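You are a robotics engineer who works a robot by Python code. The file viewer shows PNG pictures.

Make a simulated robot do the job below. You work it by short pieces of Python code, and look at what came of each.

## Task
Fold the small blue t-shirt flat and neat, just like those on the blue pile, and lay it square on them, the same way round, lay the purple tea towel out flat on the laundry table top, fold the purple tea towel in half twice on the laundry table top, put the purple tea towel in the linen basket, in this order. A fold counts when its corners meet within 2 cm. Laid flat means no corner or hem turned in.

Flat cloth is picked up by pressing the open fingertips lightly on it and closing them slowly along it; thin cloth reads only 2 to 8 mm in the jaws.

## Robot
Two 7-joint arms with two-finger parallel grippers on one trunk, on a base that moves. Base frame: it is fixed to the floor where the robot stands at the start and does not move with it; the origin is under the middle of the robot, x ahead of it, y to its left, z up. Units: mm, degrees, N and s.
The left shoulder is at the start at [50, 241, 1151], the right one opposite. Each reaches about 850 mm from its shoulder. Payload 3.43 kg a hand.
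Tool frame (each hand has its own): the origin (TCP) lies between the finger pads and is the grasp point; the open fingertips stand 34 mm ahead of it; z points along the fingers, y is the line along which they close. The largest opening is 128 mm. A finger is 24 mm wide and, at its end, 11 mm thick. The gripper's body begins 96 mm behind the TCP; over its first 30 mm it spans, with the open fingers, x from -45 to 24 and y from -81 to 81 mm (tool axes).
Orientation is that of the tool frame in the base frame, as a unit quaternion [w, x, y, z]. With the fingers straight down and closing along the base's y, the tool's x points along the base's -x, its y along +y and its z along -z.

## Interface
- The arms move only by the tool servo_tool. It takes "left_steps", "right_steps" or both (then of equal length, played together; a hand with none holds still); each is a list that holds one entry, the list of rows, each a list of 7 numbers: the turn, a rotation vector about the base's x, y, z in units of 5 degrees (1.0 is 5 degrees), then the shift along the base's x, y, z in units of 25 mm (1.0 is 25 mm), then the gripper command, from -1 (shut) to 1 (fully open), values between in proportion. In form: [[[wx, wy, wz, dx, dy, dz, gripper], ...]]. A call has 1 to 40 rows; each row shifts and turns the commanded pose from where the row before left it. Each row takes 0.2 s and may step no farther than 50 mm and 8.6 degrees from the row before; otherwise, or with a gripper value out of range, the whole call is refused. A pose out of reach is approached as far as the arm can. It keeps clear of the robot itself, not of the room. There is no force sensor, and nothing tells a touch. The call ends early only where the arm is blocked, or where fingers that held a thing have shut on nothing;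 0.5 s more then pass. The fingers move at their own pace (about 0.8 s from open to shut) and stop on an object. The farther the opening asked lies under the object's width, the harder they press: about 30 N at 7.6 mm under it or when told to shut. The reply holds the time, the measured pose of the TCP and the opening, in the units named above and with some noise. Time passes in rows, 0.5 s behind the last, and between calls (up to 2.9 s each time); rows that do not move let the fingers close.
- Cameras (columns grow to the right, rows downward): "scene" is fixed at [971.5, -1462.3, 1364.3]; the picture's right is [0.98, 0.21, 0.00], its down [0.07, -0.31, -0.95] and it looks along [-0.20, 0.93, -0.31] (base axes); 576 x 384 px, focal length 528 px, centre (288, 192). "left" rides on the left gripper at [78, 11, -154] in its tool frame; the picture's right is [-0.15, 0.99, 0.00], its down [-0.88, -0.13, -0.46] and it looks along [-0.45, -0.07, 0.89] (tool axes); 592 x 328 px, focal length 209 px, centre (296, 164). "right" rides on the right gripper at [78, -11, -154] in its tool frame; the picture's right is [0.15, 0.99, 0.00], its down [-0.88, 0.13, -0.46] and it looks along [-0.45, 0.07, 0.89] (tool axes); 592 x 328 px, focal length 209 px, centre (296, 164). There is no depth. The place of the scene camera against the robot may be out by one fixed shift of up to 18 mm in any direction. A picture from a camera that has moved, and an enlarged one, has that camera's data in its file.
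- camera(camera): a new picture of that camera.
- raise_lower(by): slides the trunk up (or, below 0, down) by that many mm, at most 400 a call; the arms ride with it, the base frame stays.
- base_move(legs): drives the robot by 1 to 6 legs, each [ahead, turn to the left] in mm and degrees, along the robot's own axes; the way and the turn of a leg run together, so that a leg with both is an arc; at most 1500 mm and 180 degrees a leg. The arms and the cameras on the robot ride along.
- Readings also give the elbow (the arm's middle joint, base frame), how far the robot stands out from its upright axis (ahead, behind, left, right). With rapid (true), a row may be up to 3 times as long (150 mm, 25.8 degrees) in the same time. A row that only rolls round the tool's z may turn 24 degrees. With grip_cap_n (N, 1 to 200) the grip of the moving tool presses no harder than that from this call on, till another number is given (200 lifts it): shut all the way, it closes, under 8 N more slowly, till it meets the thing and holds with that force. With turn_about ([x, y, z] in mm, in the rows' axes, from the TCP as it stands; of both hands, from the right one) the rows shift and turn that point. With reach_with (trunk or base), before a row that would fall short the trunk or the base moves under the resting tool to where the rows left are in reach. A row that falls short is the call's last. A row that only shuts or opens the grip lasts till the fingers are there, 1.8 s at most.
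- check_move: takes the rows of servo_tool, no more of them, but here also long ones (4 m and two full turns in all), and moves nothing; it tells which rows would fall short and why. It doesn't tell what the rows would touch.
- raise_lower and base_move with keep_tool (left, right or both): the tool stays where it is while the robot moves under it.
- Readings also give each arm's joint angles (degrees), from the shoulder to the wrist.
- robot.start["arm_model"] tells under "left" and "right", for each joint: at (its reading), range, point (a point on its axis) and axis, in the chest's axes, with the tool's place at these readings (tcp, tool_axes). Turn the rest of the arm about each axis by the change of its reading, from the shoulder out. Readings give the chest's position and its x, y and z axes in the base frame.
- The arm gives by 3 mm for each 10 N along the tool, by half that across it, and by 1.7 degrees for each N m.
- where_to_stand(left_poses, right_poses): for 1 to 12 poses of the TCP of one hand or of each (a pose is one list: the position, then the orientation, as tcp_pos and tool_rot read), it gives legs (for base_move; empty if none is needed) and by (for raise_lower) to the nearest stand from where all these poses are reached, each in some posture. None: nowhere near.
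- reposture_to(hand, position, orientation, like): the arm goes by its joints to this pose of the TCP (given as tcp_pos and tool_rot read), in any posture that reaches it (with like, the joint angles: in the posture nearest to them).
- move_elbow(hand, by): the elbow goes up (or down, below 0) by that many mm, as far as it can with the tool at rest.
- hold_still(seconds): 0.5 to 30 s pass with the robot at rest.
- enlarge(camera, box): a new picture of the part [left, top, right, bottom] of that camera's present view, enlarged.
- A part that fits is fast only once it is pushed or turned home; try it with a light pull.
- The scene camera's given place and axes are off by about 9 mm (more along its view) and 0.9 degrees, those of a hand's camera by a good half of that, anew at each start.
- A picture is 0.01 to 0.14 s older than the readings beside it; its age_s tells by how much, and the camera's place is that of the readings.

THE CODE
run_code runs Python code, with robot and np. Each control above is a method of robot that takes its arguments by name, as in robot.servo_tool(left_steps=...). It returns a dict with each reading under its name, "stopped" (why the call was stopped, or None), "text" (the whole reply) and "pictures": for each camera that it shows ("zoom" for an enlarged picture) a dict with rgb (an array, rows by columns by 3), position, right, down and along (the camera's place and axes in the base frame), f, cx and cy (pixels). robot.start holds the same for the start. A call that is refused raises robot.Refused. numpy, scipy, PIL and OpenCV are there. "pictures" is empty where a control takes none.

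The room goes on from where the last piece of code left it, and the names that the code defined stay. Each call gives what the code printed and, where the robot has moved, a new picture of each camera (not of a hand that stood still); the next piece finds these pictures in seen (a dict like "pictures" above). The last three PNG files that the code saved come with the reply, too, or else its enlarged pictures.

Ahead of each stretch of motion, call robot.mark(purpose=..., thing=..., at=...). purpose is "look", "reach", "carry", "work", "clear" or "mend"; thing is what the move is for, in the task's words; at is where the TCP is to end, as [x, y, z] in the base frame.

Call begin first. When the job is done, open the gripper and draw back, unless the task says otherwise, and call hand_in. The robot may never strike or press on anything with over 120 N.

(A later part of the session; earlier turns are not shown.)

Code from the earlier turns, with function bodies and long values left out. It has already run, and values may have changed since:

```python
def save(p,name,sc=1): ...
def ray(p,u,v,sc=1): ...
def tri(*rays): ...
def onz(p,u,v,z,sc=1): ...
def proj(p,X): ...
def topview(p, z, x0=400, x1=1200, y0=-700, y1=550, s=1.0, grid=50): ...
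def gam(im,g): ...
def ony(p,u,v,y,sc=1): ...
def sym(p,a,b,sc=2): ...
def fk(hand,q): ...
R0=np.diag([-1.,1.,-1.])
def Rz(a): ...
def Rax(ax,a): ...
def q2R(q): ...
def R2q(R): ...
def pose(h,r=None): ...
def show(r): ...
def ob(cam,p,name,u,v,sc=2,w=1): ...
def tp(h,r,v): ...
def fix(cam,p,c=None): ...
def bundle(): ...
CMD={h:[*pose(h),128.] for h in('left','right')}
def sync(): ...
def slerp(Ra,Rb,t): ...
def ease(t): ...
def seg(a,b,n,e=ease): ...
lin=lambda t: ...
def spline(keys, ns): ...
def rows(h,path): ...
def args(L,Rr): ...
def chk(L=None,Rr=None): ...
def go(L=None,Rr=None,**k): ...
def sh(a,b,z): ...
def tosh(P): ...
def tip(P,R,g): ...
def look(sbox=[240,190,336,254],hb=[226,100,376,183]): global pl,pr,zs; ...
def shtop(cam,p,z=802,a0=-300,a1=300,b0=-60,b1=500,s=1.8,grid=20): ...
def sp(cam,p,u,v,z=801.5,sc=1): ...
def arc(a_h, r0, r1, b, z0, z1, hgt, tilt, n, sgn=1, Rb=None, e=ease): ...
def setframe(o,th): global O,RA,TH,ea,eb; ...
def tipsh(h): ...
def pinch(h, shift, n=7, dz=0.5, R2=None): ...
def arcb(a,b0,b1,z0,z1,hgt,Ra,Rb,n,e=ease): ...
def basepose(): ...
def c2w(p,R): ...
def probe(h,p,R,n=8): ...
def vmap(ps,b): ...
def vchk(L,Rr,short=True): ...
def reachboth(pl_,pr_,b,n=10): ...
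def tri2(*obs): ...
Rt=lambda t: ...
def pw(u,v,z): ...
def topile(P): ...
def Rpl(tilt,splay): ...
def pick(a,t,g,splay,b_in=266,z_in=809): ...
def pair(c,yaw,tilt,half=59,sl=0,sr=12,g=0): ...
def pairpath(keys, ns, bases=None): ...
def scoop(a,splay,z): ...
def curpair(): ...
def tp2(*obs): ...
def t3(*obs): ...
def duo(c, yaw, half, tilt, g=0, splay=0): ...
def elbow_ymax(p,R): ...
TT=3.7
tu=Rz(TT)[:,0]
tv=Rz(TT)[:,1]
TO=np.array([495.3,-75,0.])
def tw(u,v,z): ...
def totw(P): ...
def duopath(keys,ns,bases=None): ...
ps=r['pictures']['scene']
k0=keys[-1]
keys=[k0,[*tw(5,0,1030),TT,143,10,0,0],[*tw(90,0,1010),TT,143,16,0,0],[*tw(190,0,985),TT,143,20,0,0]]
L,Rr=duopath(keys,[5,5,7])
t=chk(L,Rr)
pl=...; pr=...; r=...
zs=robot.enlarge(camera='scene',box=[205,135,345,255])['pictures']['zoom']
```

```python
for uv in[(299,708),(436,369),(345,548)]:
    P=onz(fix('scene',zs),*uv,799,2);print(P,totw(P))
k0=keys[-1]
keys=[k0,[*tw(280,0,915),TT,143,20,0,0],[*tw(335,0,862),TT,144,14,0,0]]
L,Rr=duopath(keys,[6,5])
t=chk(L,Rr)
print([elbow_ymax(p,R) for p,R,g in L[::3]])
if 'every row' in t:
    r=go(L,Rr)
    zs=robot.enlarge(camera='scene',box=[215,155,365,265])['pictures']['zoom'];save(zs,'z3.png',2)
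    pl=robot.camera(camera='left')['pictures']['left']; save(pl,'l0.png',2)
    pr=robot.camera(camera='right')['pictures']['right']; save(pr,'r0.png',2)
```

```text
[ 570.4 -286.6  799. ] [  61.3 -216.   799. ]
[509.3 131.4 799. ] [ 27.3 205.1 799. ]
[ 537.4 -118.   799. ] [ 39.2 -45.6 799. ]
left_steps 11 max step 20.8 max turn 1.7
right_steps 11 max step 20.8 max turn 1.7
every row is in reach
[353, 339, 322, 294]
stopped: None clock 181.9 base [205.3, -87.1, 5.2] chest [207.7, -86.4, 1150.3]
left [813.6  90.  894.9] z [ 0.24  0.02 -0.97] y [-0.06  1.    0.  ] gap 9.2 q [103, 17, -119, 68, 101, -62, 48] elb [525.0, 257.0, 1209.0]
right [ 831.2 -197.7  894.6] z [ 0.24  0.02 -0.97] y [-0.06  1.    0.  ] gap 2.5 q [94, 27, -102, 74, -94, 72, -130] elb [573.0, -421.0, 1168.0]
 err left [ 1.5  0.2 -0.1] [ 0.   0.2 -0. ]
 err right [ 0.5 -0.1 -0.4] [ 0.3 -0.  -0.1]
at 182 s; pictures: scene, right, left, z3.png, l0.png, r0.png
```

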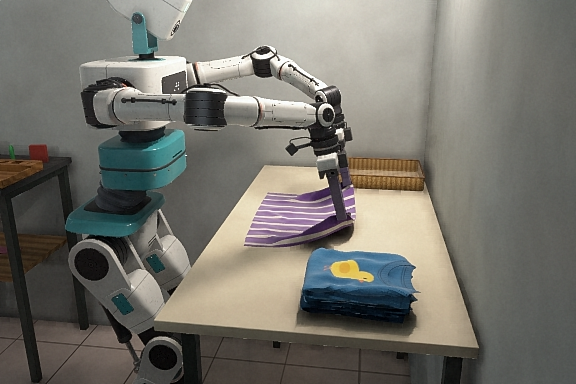

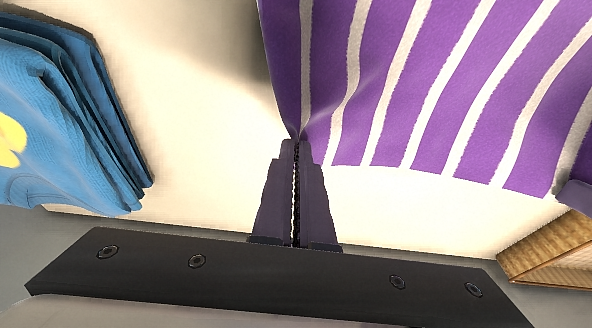

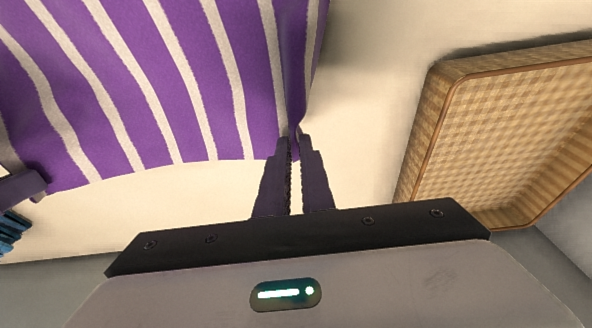

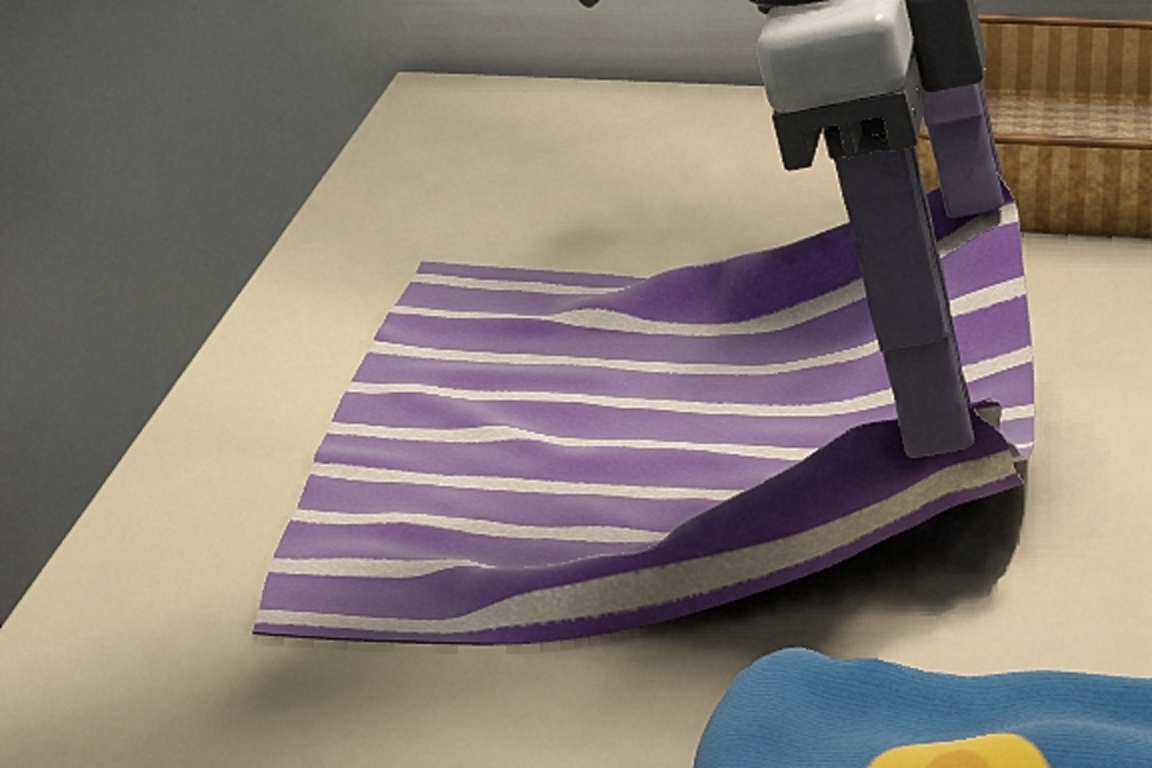

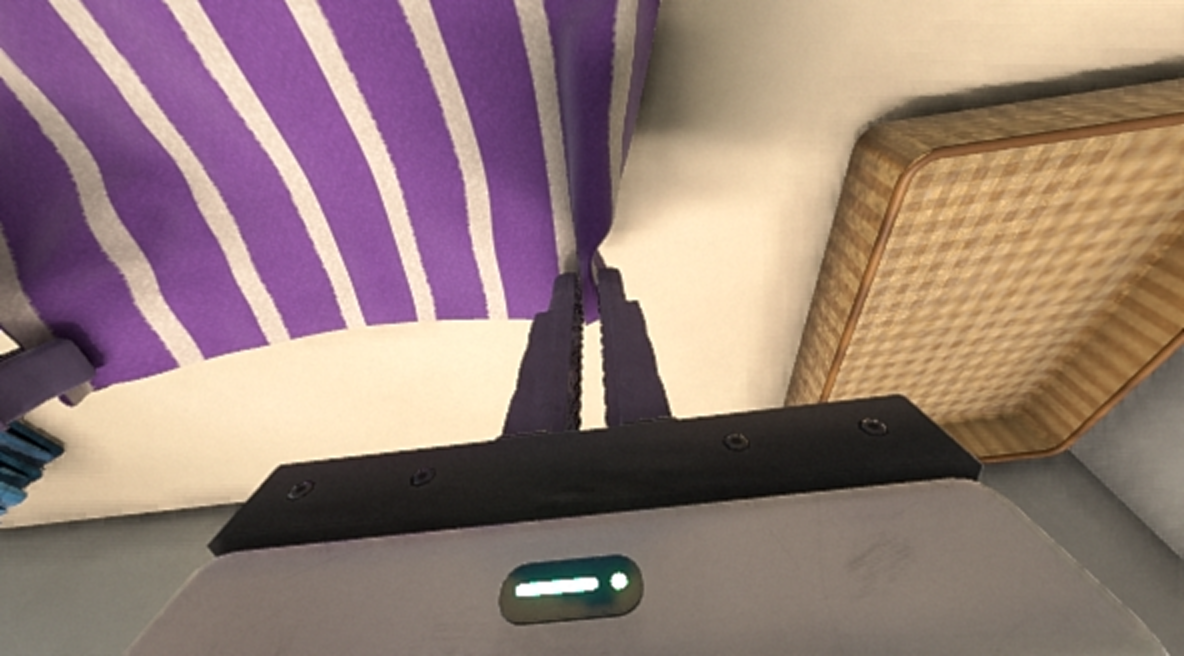

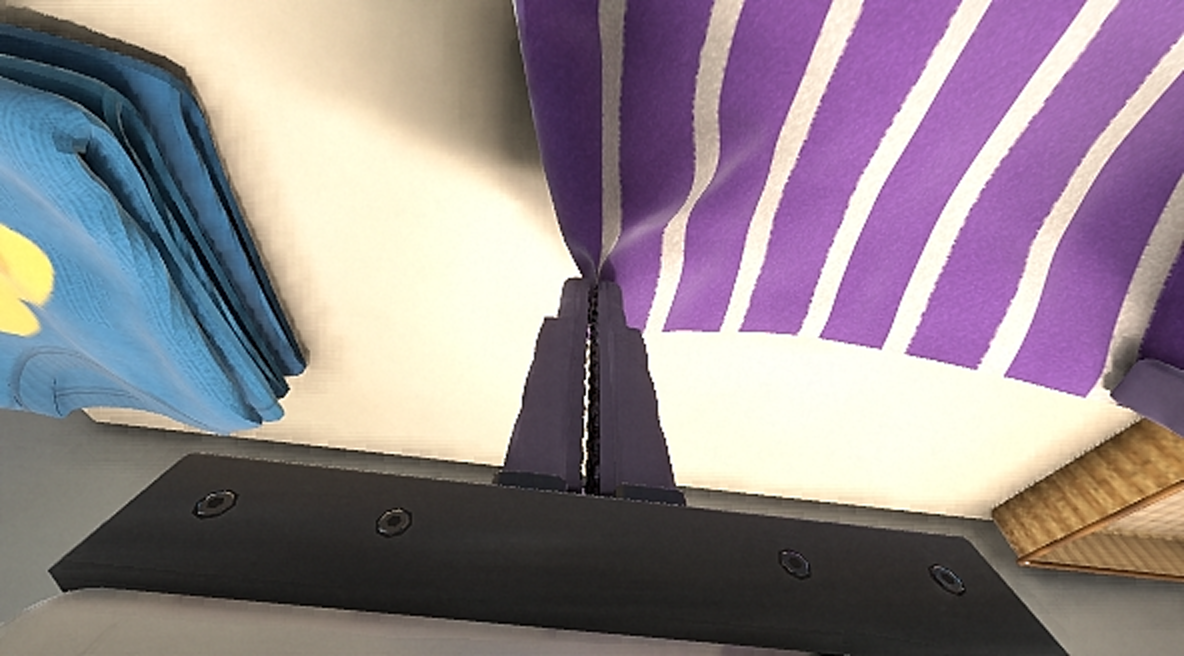

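```python
k0=keys[-1]
keys=[k0,[*tw(342,0,846),TT,150,10,0,12],[*tw(347,0,828),TT,141,8,0,12],[*tw(349,0,816),TT,137,8,0,11]]
L,Rr=duopath(keys,[5,3,2])
t=chk(L,Rr)
print([elbow_ymax(p,R) for p,R,g in L[::3]])
if 'every row' in t:
    r=go(L,Rr)
    zs=robot.enlarge(camera='scene',box=[230,170,380,270])['pictures']['zoom'];save(zs,'z3.png',2)
    pl=robot.camera(camera='left')['pictures']['left']; save(pl,'l0.png',2)
    pr=robot.camera(camera='right')['pictures']['right']; save(pr,'r0.png',2)
```

```text
left_steps 10 max step 7.7 max turn 3.8
right_steps 10 max step 7.7 max turn 3.8
every row is in reach
[291, 302, 284, 269]
stopped: None clock 184.5 base [205.3, -87.1, 5.2] chest [207.6, -86.4, 1150.4]
left [830.8  90.9 848.4] z [ 0.15 -0.18 -0.97] y [-0.04  0.98 -0.19] gap 9.2 q [92, 16, -112, 52, 111, -62, 29] elb [531.0, 255.0, 1154.0]
right [ 848.5 -196.1  848.3] z [ 0.13  0.2  -0.97] y [-0.09  0.98  0.19] gap 2.5 q [86, 26, -97, 59, -84, 68, -147] elb [575.0, -412.0, 1127.0]
 err left [ 1.1  0.5 -0.7] [ 0.   0.1 -0. ]
 err right [ 0.3 -0.1 -0.8] [ 0.1 -0.1  0. ]
at 185 s; pictures: scene, right, left, z3.png, l0.png, r0.png
```

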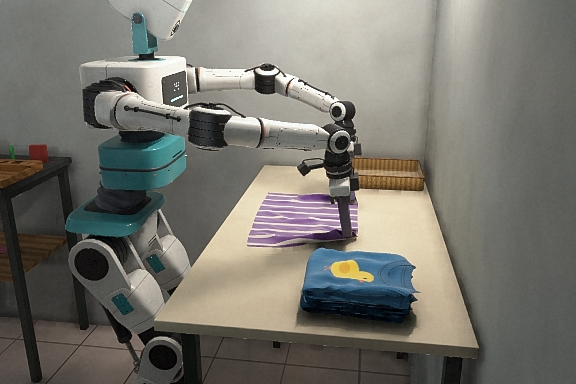

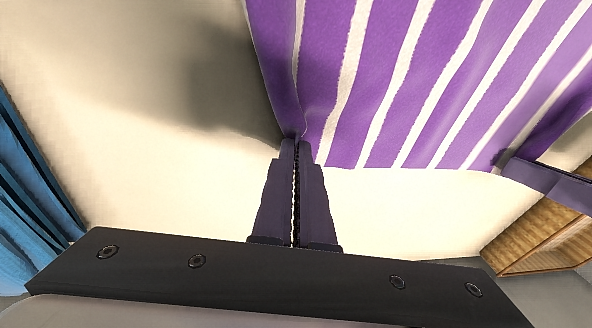

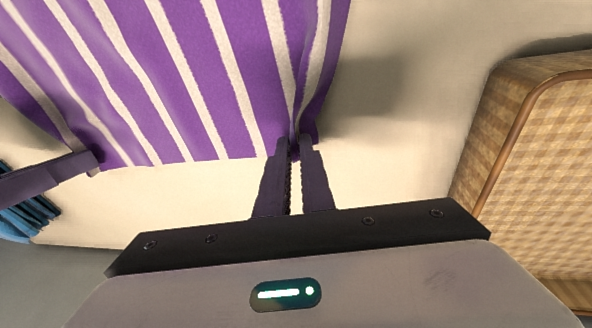

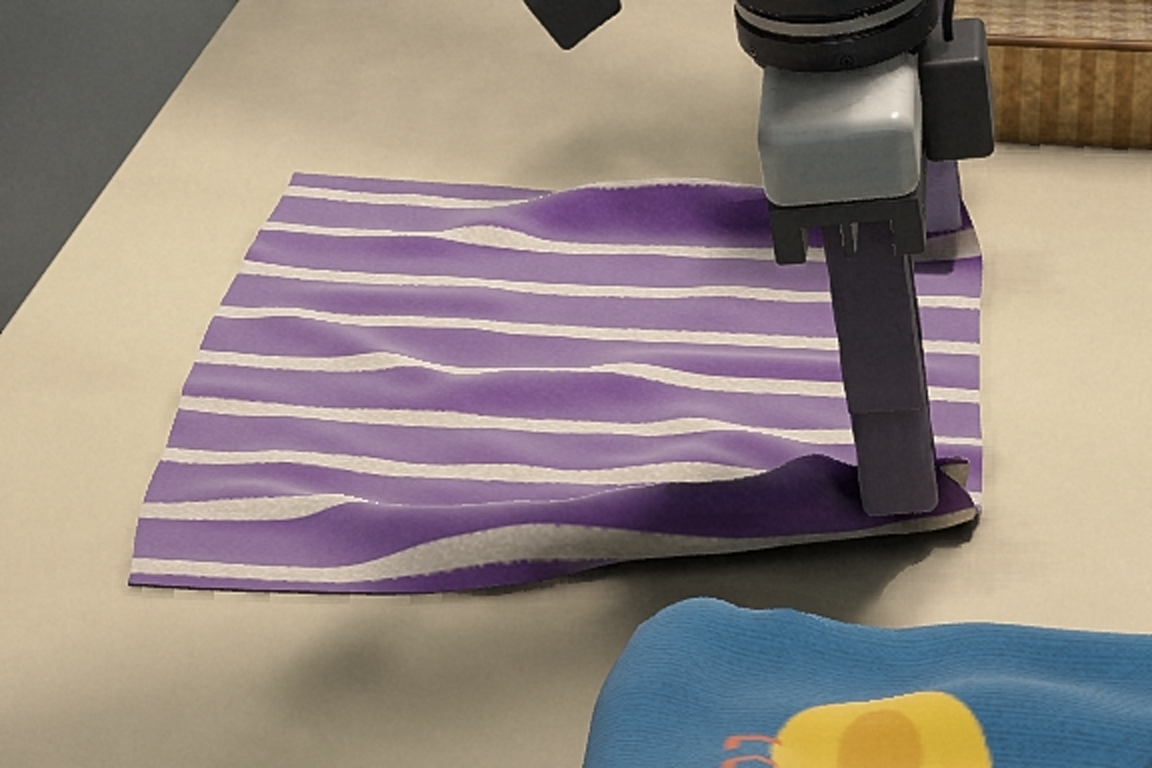

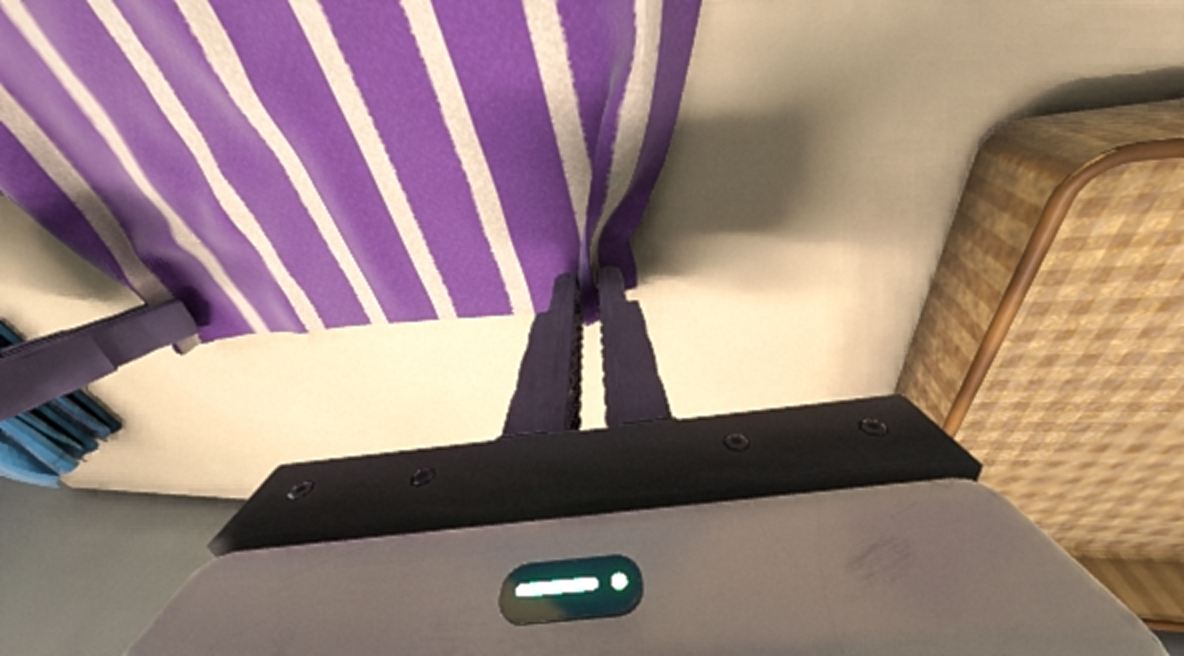

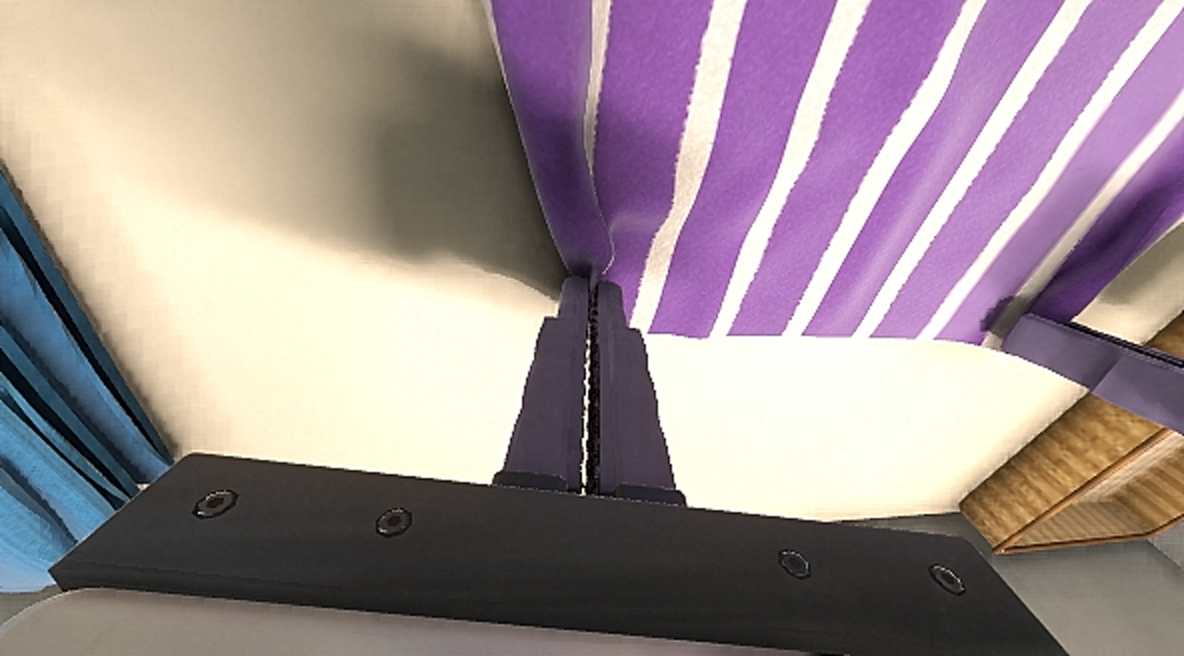

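```python
def rgt(u,v,z,tilt,out,g=0): return tip(tw(u,v,z),Rax(tv,-tilt)@Rax(tu,-out)@Rz(TT)@R0,g)
def lft(u,v,z,tilt,out,g=0): return tip(tw(u,v,z),Rax(tv,-tilt)@Rax(tu,out)@Rz(TT)@R0,g)
print(rgt(345,-150,850,8,25)[1][:,2],lft(345,150,850,8,25)[1][:,2])
Rr=spline([tuple(CMD['right']),rgt(345,-150,846,8,12),rgt(344,-156,856,8,28)],[5,4])
t=chk(None,Rr)
if 'every row' in t:
    robot.mark(purpose='mend',thing='purple tea towel',at=[float(v) for v in Rr[-1][0].round()])
    r=go(None,Rr)
    zs=robot.enlarge(camera='scene',box=[270,190,375,260])['pictures']['zoom'];save(zs,'z3.png',2)
    pl=robot.camera(camera='left')['pictures']['left']; save(pl,'l0.png',2)
    pr=robot.camera(camera='right')['pictures']['right']; save(pr,'r0.png',2)
```

```text
[ 0.15314329 -0.41359767 -0.89748766] [ 0.09859822  0.42987706 -0.89748766]
right_steps 9 max step 8.1 max turn 4.6
every row is in reach
stopped: None clock 186.8 base [205.3, -87.1, 5.2] chest [207.7, -86.3, 1150.4]
left [830.9  91.  848.5] z [ 0.15 -0.18 -0.97] y [-0.04  0.98 -0.19] gap 9.2 q [92, 16, -112, 52, 111, -62, 29] elb [531.0, 255.0, 1154.0]
right [ 843.8 -193.5  884.8] z [ 0.15 -0.46 -0.87] y [ 0.01  0.88 -0.47] gap 2.5 q [92, 0, -113, 43, -97, 90, -134] elb [586.0, -278.0, 1155.0]
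 err right [ 0.3 -0.7 -0.9] [-0.1 -0.1 -0.1]
at 187 s; pictures: scene, right, z3.png, l0.png, r0.png
```

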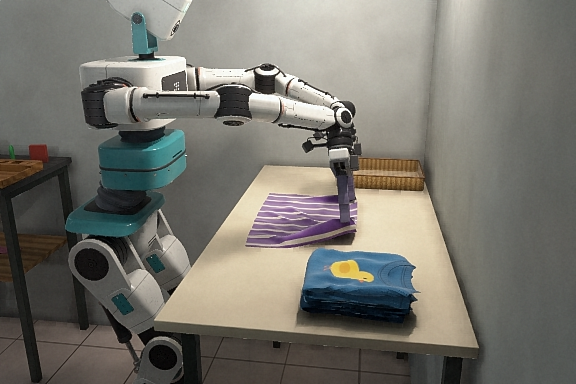

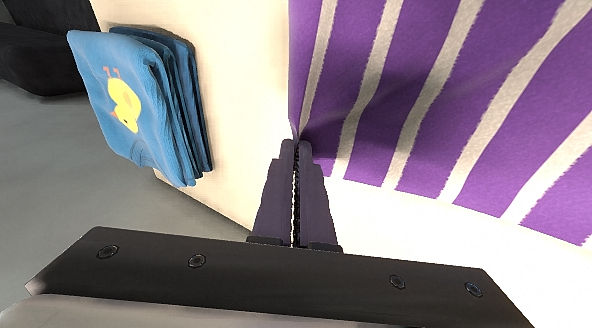

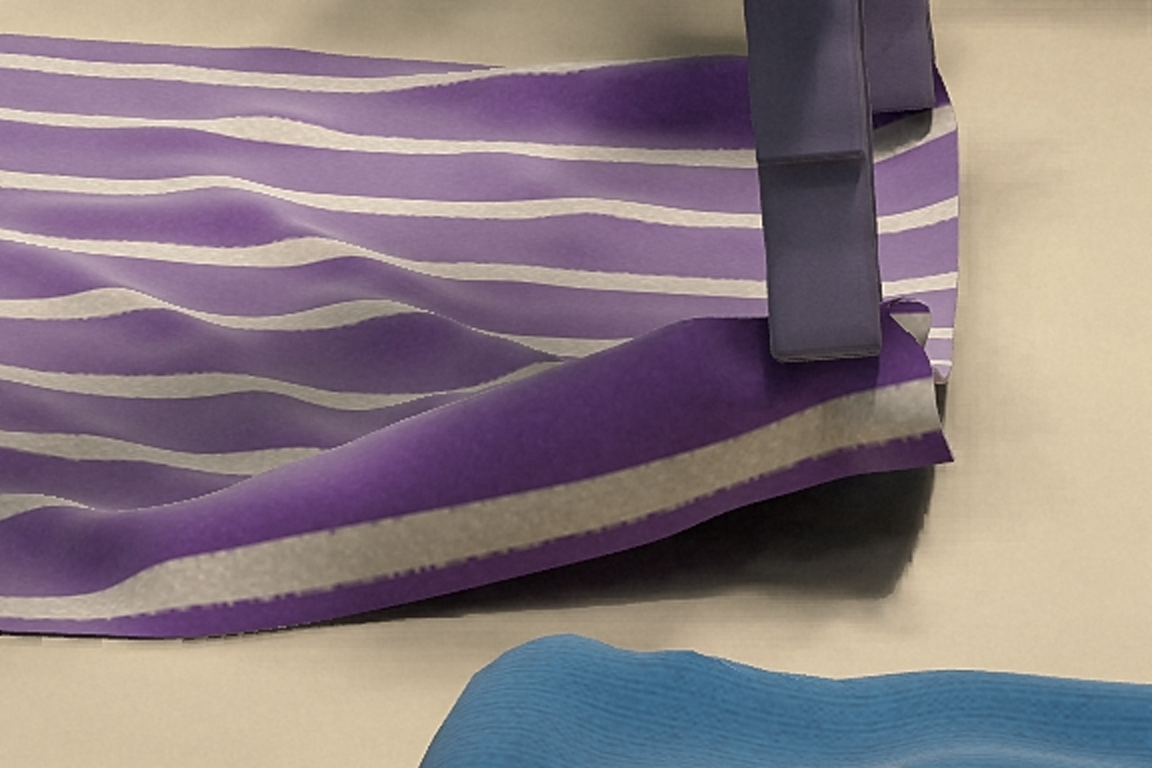

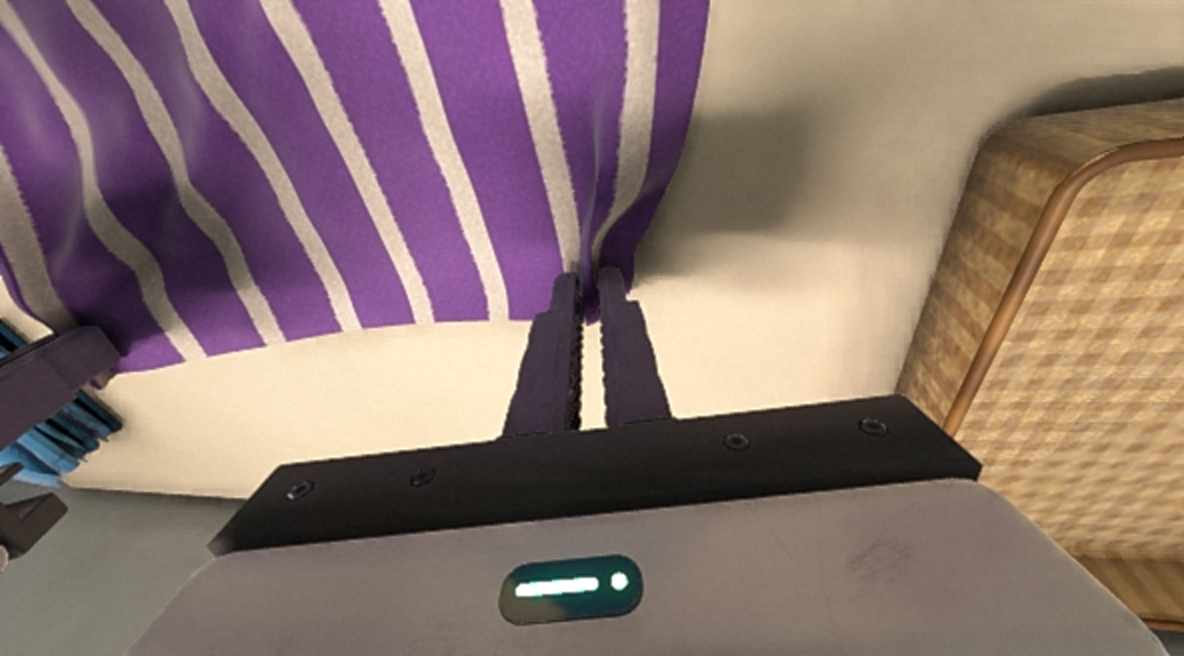

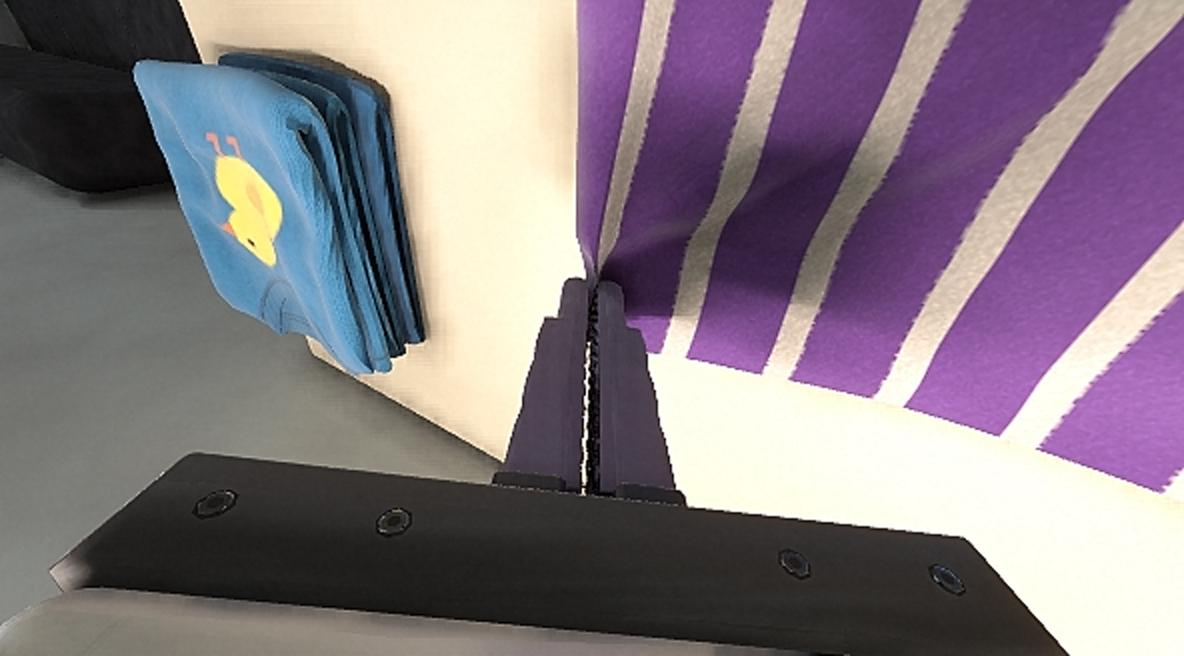

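```python
Rr=spline([tuple(CMD['right']),rgt(347,-160,828,8,28),rgt(348,-150,818,8,27),rgt(349,-141,808,8,22)],[4,2,3])
L=seg(tuple(CMD['left']),lft(349,137,808,8,-3),9)
t=chk(L,Rr)
if 'every row' in t:
    robot.mark(purpose='work',thing='purple tea towel',at=[float(v) for v in Rr[-1][0].round()])
    r=go(L,Rr)
    zs=robot.enlarge(camera='scene',box=[270,190,375,260])['pictures']['zoom'];save(zs,'z3.png',2)
    pl=robot.camera(camera='left')['pictures']['left']; save(pl,'l0.png',2)
    pr=robot.camera(camera='right')['pictures']['right']; save(pr,'r0.png',2)
```

```text
left_steps 9 max step 1.2 max turn 1.1
right_steps 9 max step 8.4 max turn 1.7
every row is in reach
stopped: None clock 189.2 base [205.3, -87.1, 5.2] chest [207.5, -86.4, 1150.4]
left [830.4  86.3 841.7] z [ 0.14 -0.04 -0.99] y [-0.06  1.   -0.05] gap 9.2 q [93, 11, -116, 50, 107, -64, 35] elb [539.0, 227.0, 1158.0]
right [ 847.9 -181.5  840. ] z [ 0.15 -0.37 -0.92] y [-0.01  0.93 -0.37] gap 2.5 q [88, 0, -111, 39, -97, 84, -136] elb [585.0, -277.0, 1130.0]
 err left [0.5 0.6 0.1] [ 0.1 -0.  -0. ]
 err right [ 0.4 -0.7  0.8] [-0.2  0.2  0. ]
at 189 s; pictures: scene, right, left, z3.png, l0.png, r0.png
```

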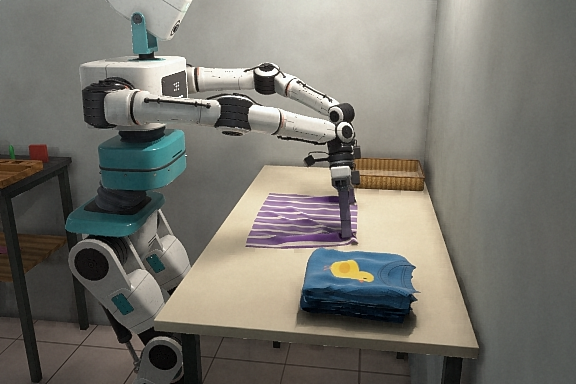

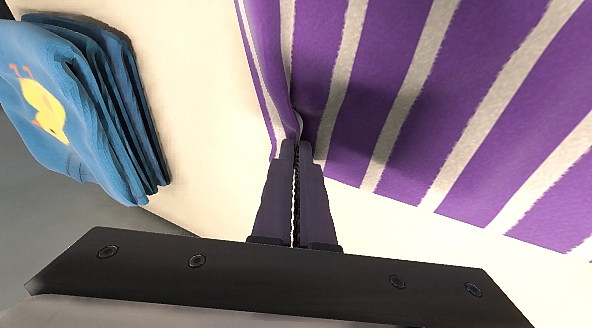

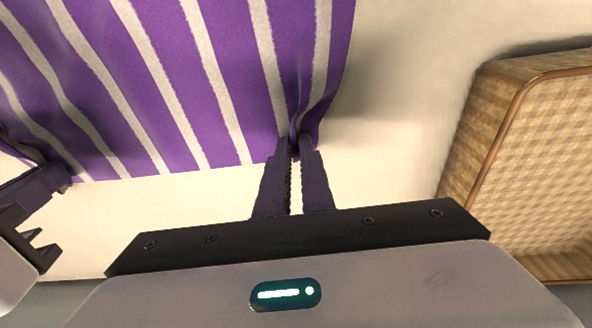

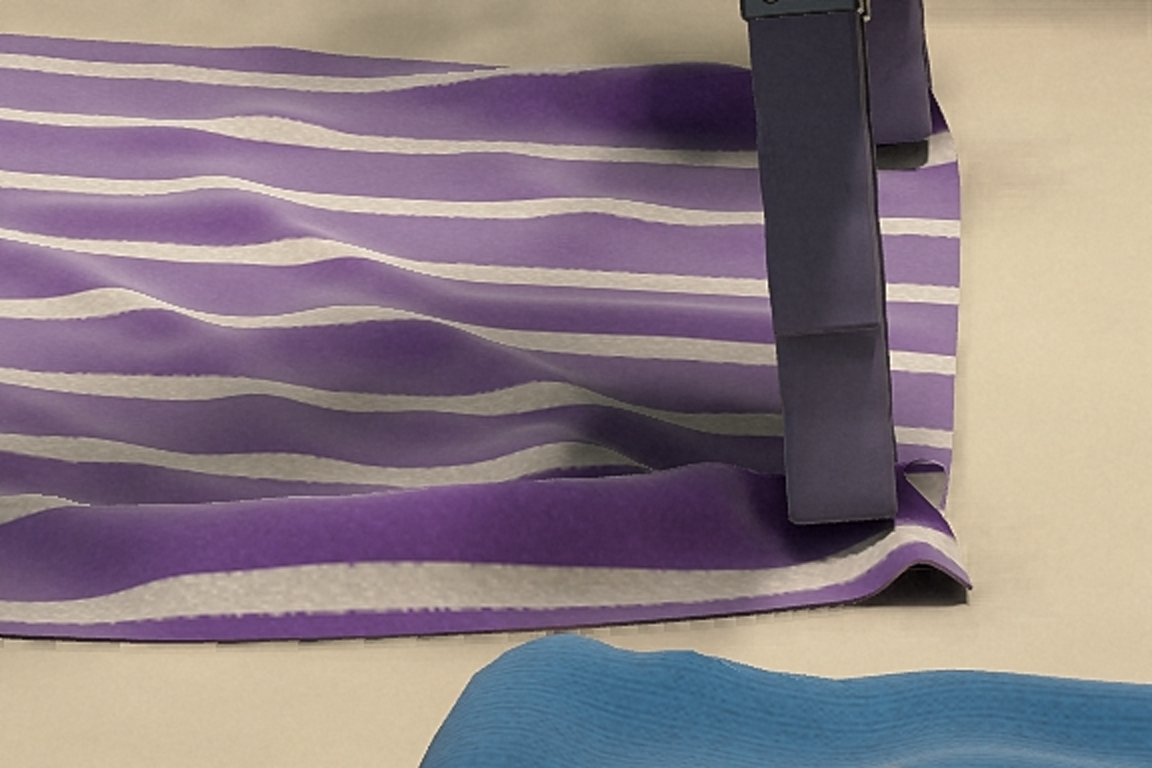

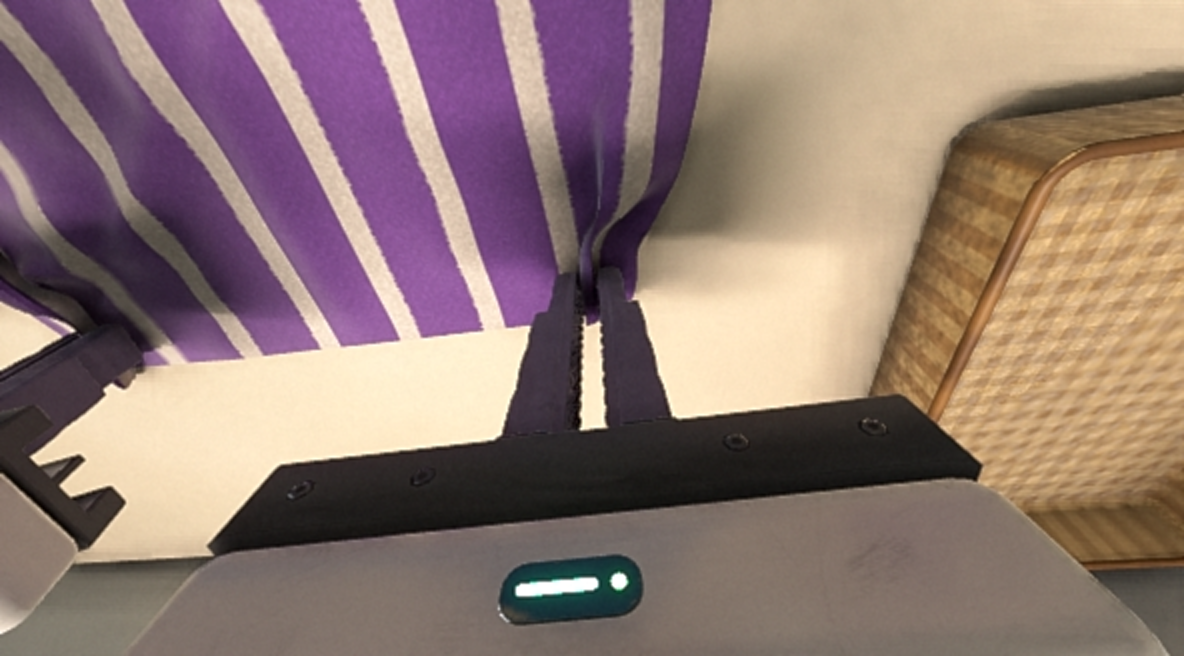

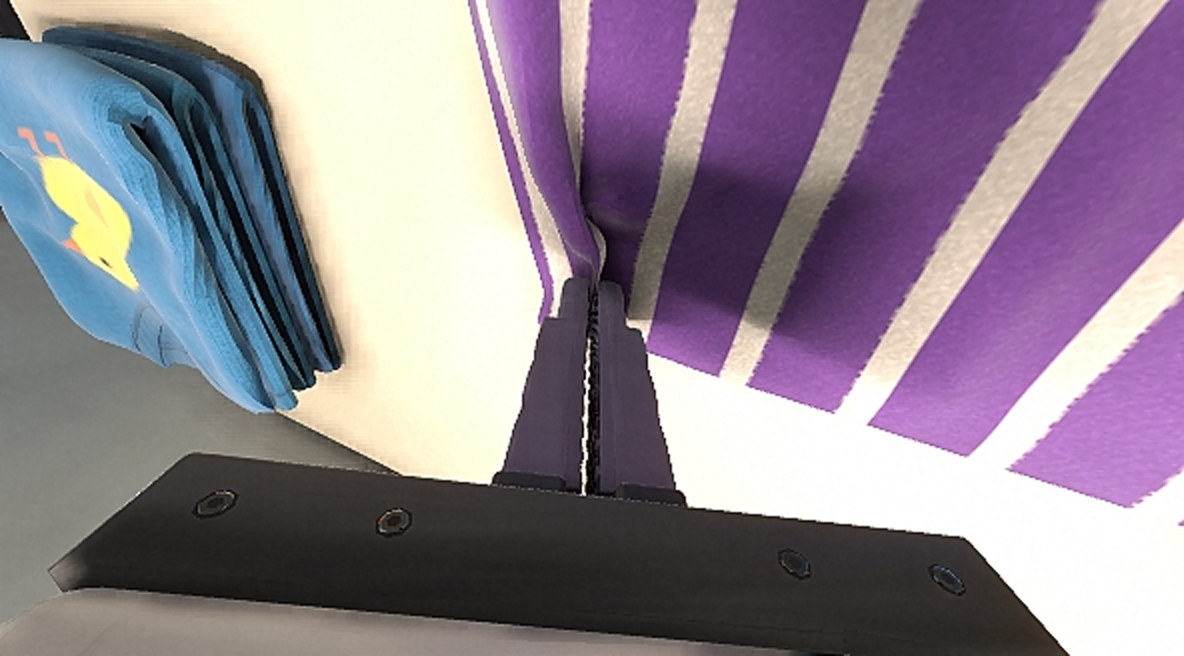

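```python
Rr=spline([tuple(CMD['right']),rgt(350,-145,802,4,8),rgt(350,-149,799,2,1),rgt(350,-170,799,2,0,28),rgt(350,-172,803,2,0,30),rgt(350,-178,850,2,0,30)],[3,2,6,1,4])
L=spline([tuple(CMD['left']),lft(350,141,802,4,0),lft(350,144,799,2,0),lft(350,165,799,2,0,36),lft(350,167,803,2,0,38),lft(350,173,850,2,0,38)],[3,2,6,1,4])
t=chk(L,Rr)
print([elbow_ymax(p,R) for p,R,g in L[::3]])
if 'every row' in t:
    r=go(L,Rr)
    zs=robot.enlarge(camera='scene',box=[230,170,380,270])['pictures']['zoom'];save(zs,'z3.png',2)
    pl=robot.camera(camera='left')['pictures']['left']; save(pl,'l0.png',2)
    pr=robot.camera(camera='right')['pictures']['right']; save(pr,'r0.png',2)
```

```text
left_steps 16 max step 16.5 max turn 1.7
right_steps 16 max step 16.5 max turn 4.9
every row is in reach
[233, 201, 199, 209, 217, 226]
stopped: None clock 193.4 base [205.3, -87.1, 5.2] chest [207.7, -86.5, 1150.8]
left [832.4 119.5 882.6] z [ 0.04  0.   -1.  ] y [-0.06  1.   -0.  ] gap 39.2 q [95, 8, -116, 38, 112, -77, 25] elb [541.9, 210.0, 1168.0]
right [ 855.8 -230.6  883.4] z [ 0.03  0.01 -1.  ] y [-0.06  1.    0.  ] gap 31.1 q [91, 18, -101, 46, -83, 81, -151] elb [585.0, -375.0, 1152.0]
 err left [ 0.2 -0.6 -1.4] [-0.1 -0.1 -0.1]
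 err right [ 0.9 -0.5 -0.6] [ 0.2  0.1 -0.1]
at 193 s; pictures: scene, right, left, z3.png, l0.png, r0.png
```

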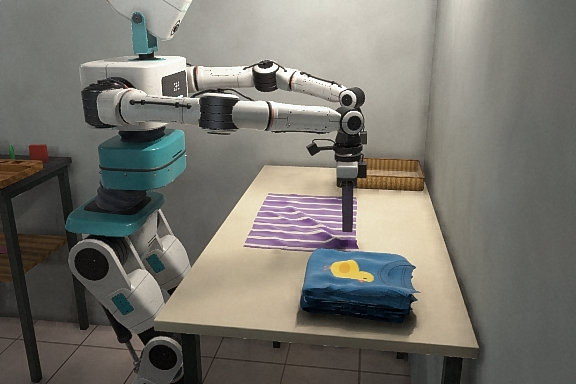

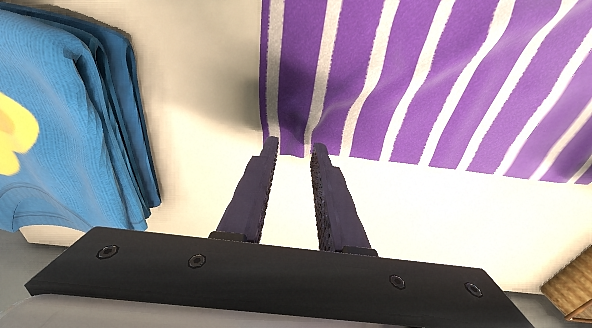

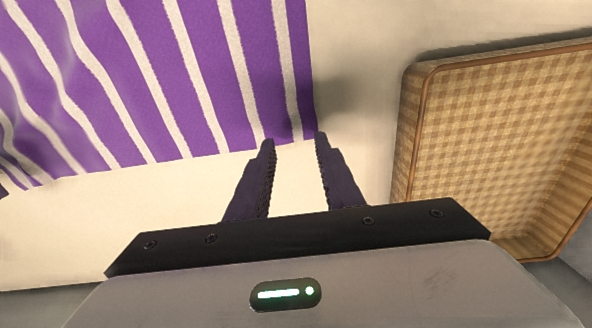

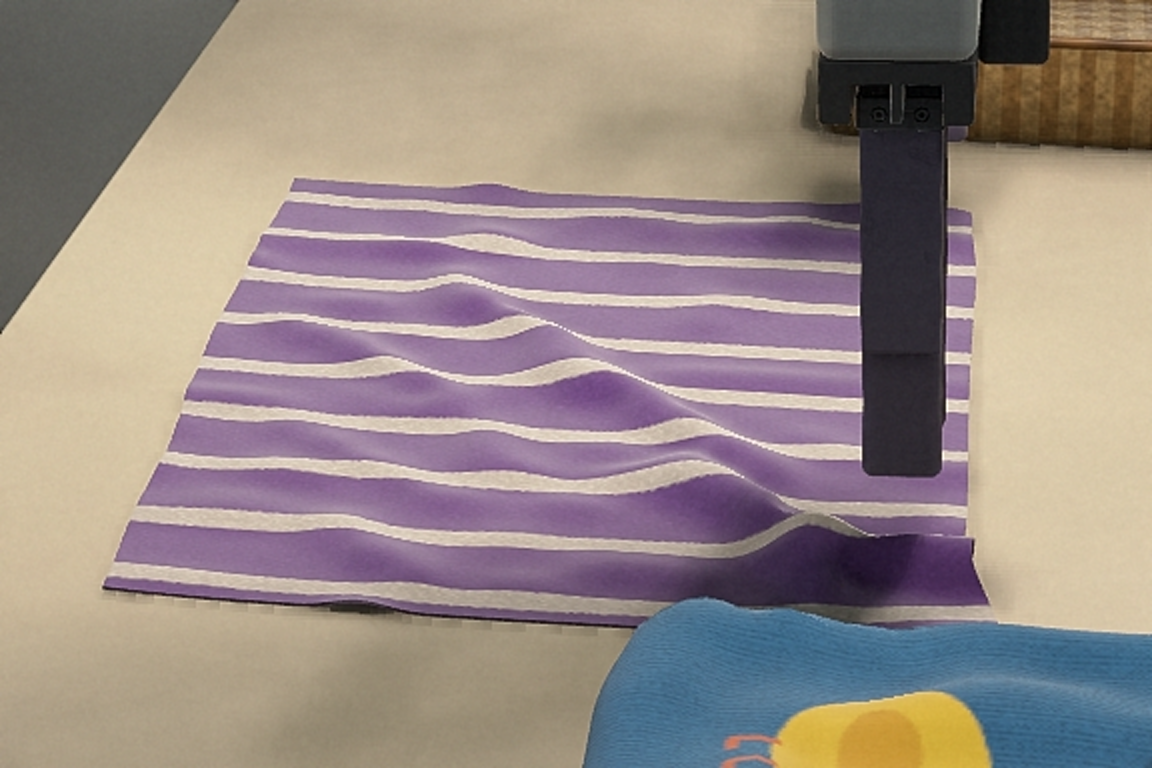

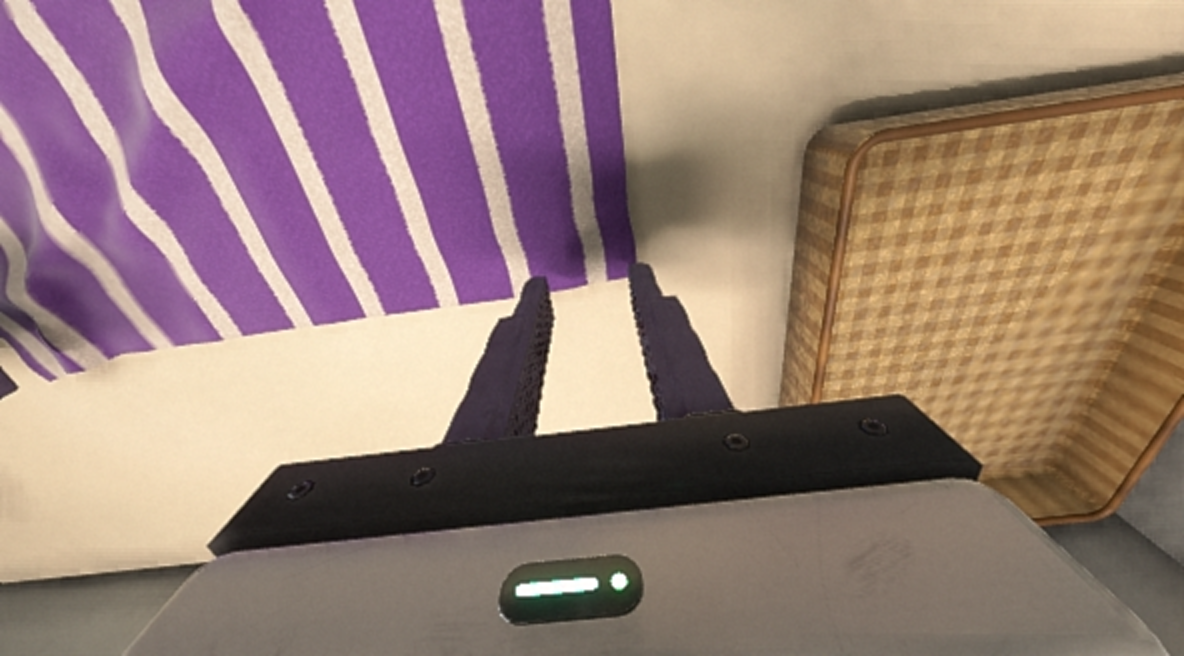

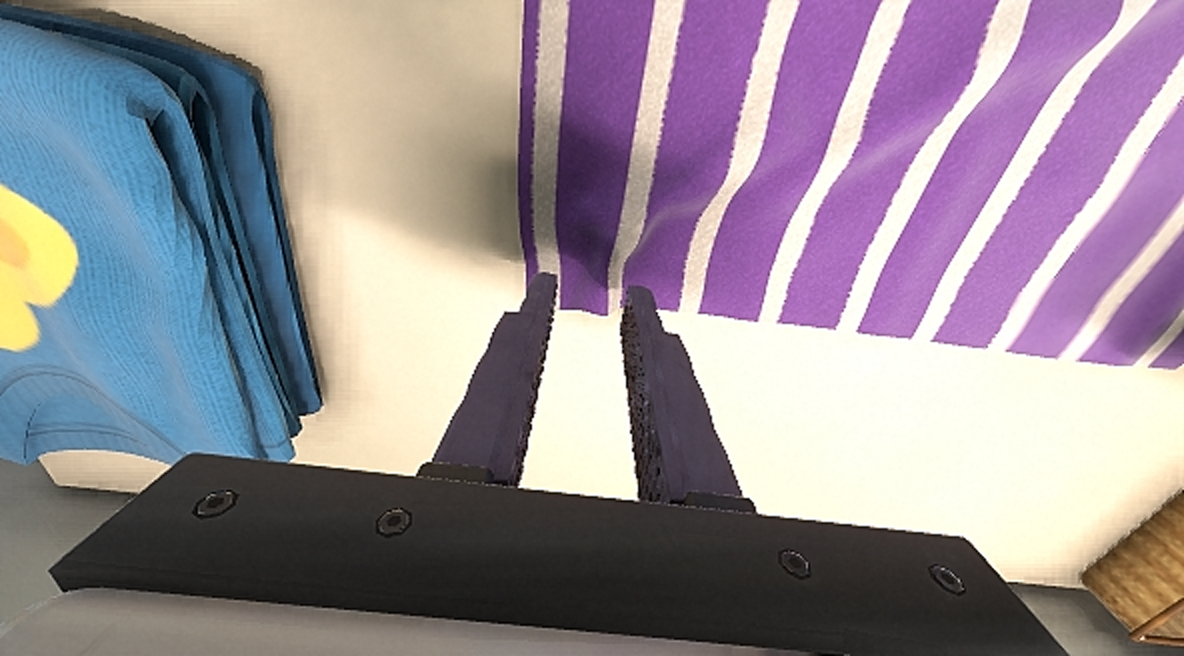

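```python
setframe(TO,TT) if False else None
fs=fix('scene',zs)
C={}
for n,uv in dict(NR=(104,588),NL=(293,179),FL=(972,211),FR=(1000,624)).items():
    C[n]=totw(onz(fs,*uv,799.5,2));print(n,C[n])
for a,b in[('NR','NL'),('FR','FL'),('NR','FR'),('NL','FL'),('NR','FL'),('NL','FR')]: print(a,b,np.linalg.norm(C[a]-C[b]).round(1))
print('left cam: far edge',[totw(onz(fix('left',pl),*uv,799.5,2)) for uv in[(608,279),(450,306),(230,337),(52,380),(612,0),(632,245)]])
print('right cam: far edge',[totw(onz(fix('right',pr),*uv,799.5,2)) for uv in[(565,309),(690,314),(845,331),(1145,366),(524,0),(525,270)]])
```

```text
NR [  92.4 -218.3  799.5]
NL [ 77.6 204.2 799.5]
FL [365.  204.1 799.5]
FR [ 383.6 -203.8  799.5]
NR NL 422.8
FR FL 408.3
NR FR 291.6
NL FL 287.4
NR FL 502.7
NL FR 510.0
left cam: far edge [array([363.6, 182.1, 799.5]), array([367.7,  79.7, 799.5]), array([369.1, -70.8, 799.5]), array([ 383.9, -211.4,  799.5]), array([226.6, 200.3, 799.5]), array([344. , 198.8, 799.5])]
right cam: far edge [array([ 380.7, -191. ,  799.5]), array([ 372.6, -115.5,  799.5]), array([369.9, -18. , 799.5]), array([365.6, 182.1, 799.5]), array([ 234.8, -225.4,  799.5]), array([ 359.2, -216.7,  799.5])]
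at 193 s; pictures: none, as the robot has not moved
```

```python
def hx(u,v,z,tilt=0,g=0,yaw=2.0,out=0):
    Y=Rz(TT+yaw);return tip(tw(u,v,z),Rax(Y[:,1],-tilt)@Rax(Y[:,0],out)@Y@Rz(-90)@R0,g)
L=spline([tuple(CMD['left']),hx(340,180,822,0,24),hx(339,181,798.3,0,24),hx(339,181,798.3,0,24),hx(348,195,798.3,0,24),hx(348,195,798.3,0,24),hx(350,195,845,0,24)],[11,4,1,5,1,4])
Rr=spline([tuple(CMD['right']),hx(356,-200,822,0,24),hx(356,-201,798.3,0,24),hx(356,-201,798.3,0,24),hx(357,-203,798.3,0,24),hx(357,-203,798.3,0,24),hx(360,-200,845,0,24)],[11,4,1,5,1,4])
t=chk(L,Rr)
print([elbow_ymax(p,R) for p,R,g in L[::3]])
if 'every row' in t:
    robot.mark(purpose='work',thing='purple tea towel',at=[float(v) for v in L[-5][0].round()])
    r=go(L,Rr)
    zs=robot.enlarge(camera='scene',box=[230,170,380,270])['pictures']['zoom'];save(zs,'z3.png',2)
    pl=robot.camera(camera='left')['pictures']['left']; save(pl,'l0.png',2)
    pr=robot.camera(camera='right')['pictures']['right']; save(pr,'r0.png',2)
```

```text
left_steps 26 max step 19.1 max turn 8.0
right_steps 26 max step 19.2 max turn 8.0
every row is in reach
[228, 232, 232, 230, 228, 226, 222, 219, 223]
stopped: None clock 199.7 base [205.3, -87.1, 5.2] chest [207.7, -86.4, 1150.2]
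left [831.5 141.7 877.7] z [ 0. -0. -1.] y [ 1.   0.1 -0. ] gap 23.2 q [92, 9, -109, 33, 107, -81, -67] elb [542.0, 213.0, 1152.0]
right [ 868.1 -251.5  877.8] z [-0. -0. -1.] y [ 1.    0.09 -0.  ] gap 24.1 q [90, 14, -103, 34, -79, 83, -72] elb [588.0, -353.0, 1147.0]
 err left [-0.5 -0.5 -1.3] [-0.2 -0.  -0. ]
 err right [ 0.6 -0.1 -1.2] [-0.3  0.2 -0.3]
at 200 s; pictures: scene, right, left, z3.png, l0.png, r0.png
```

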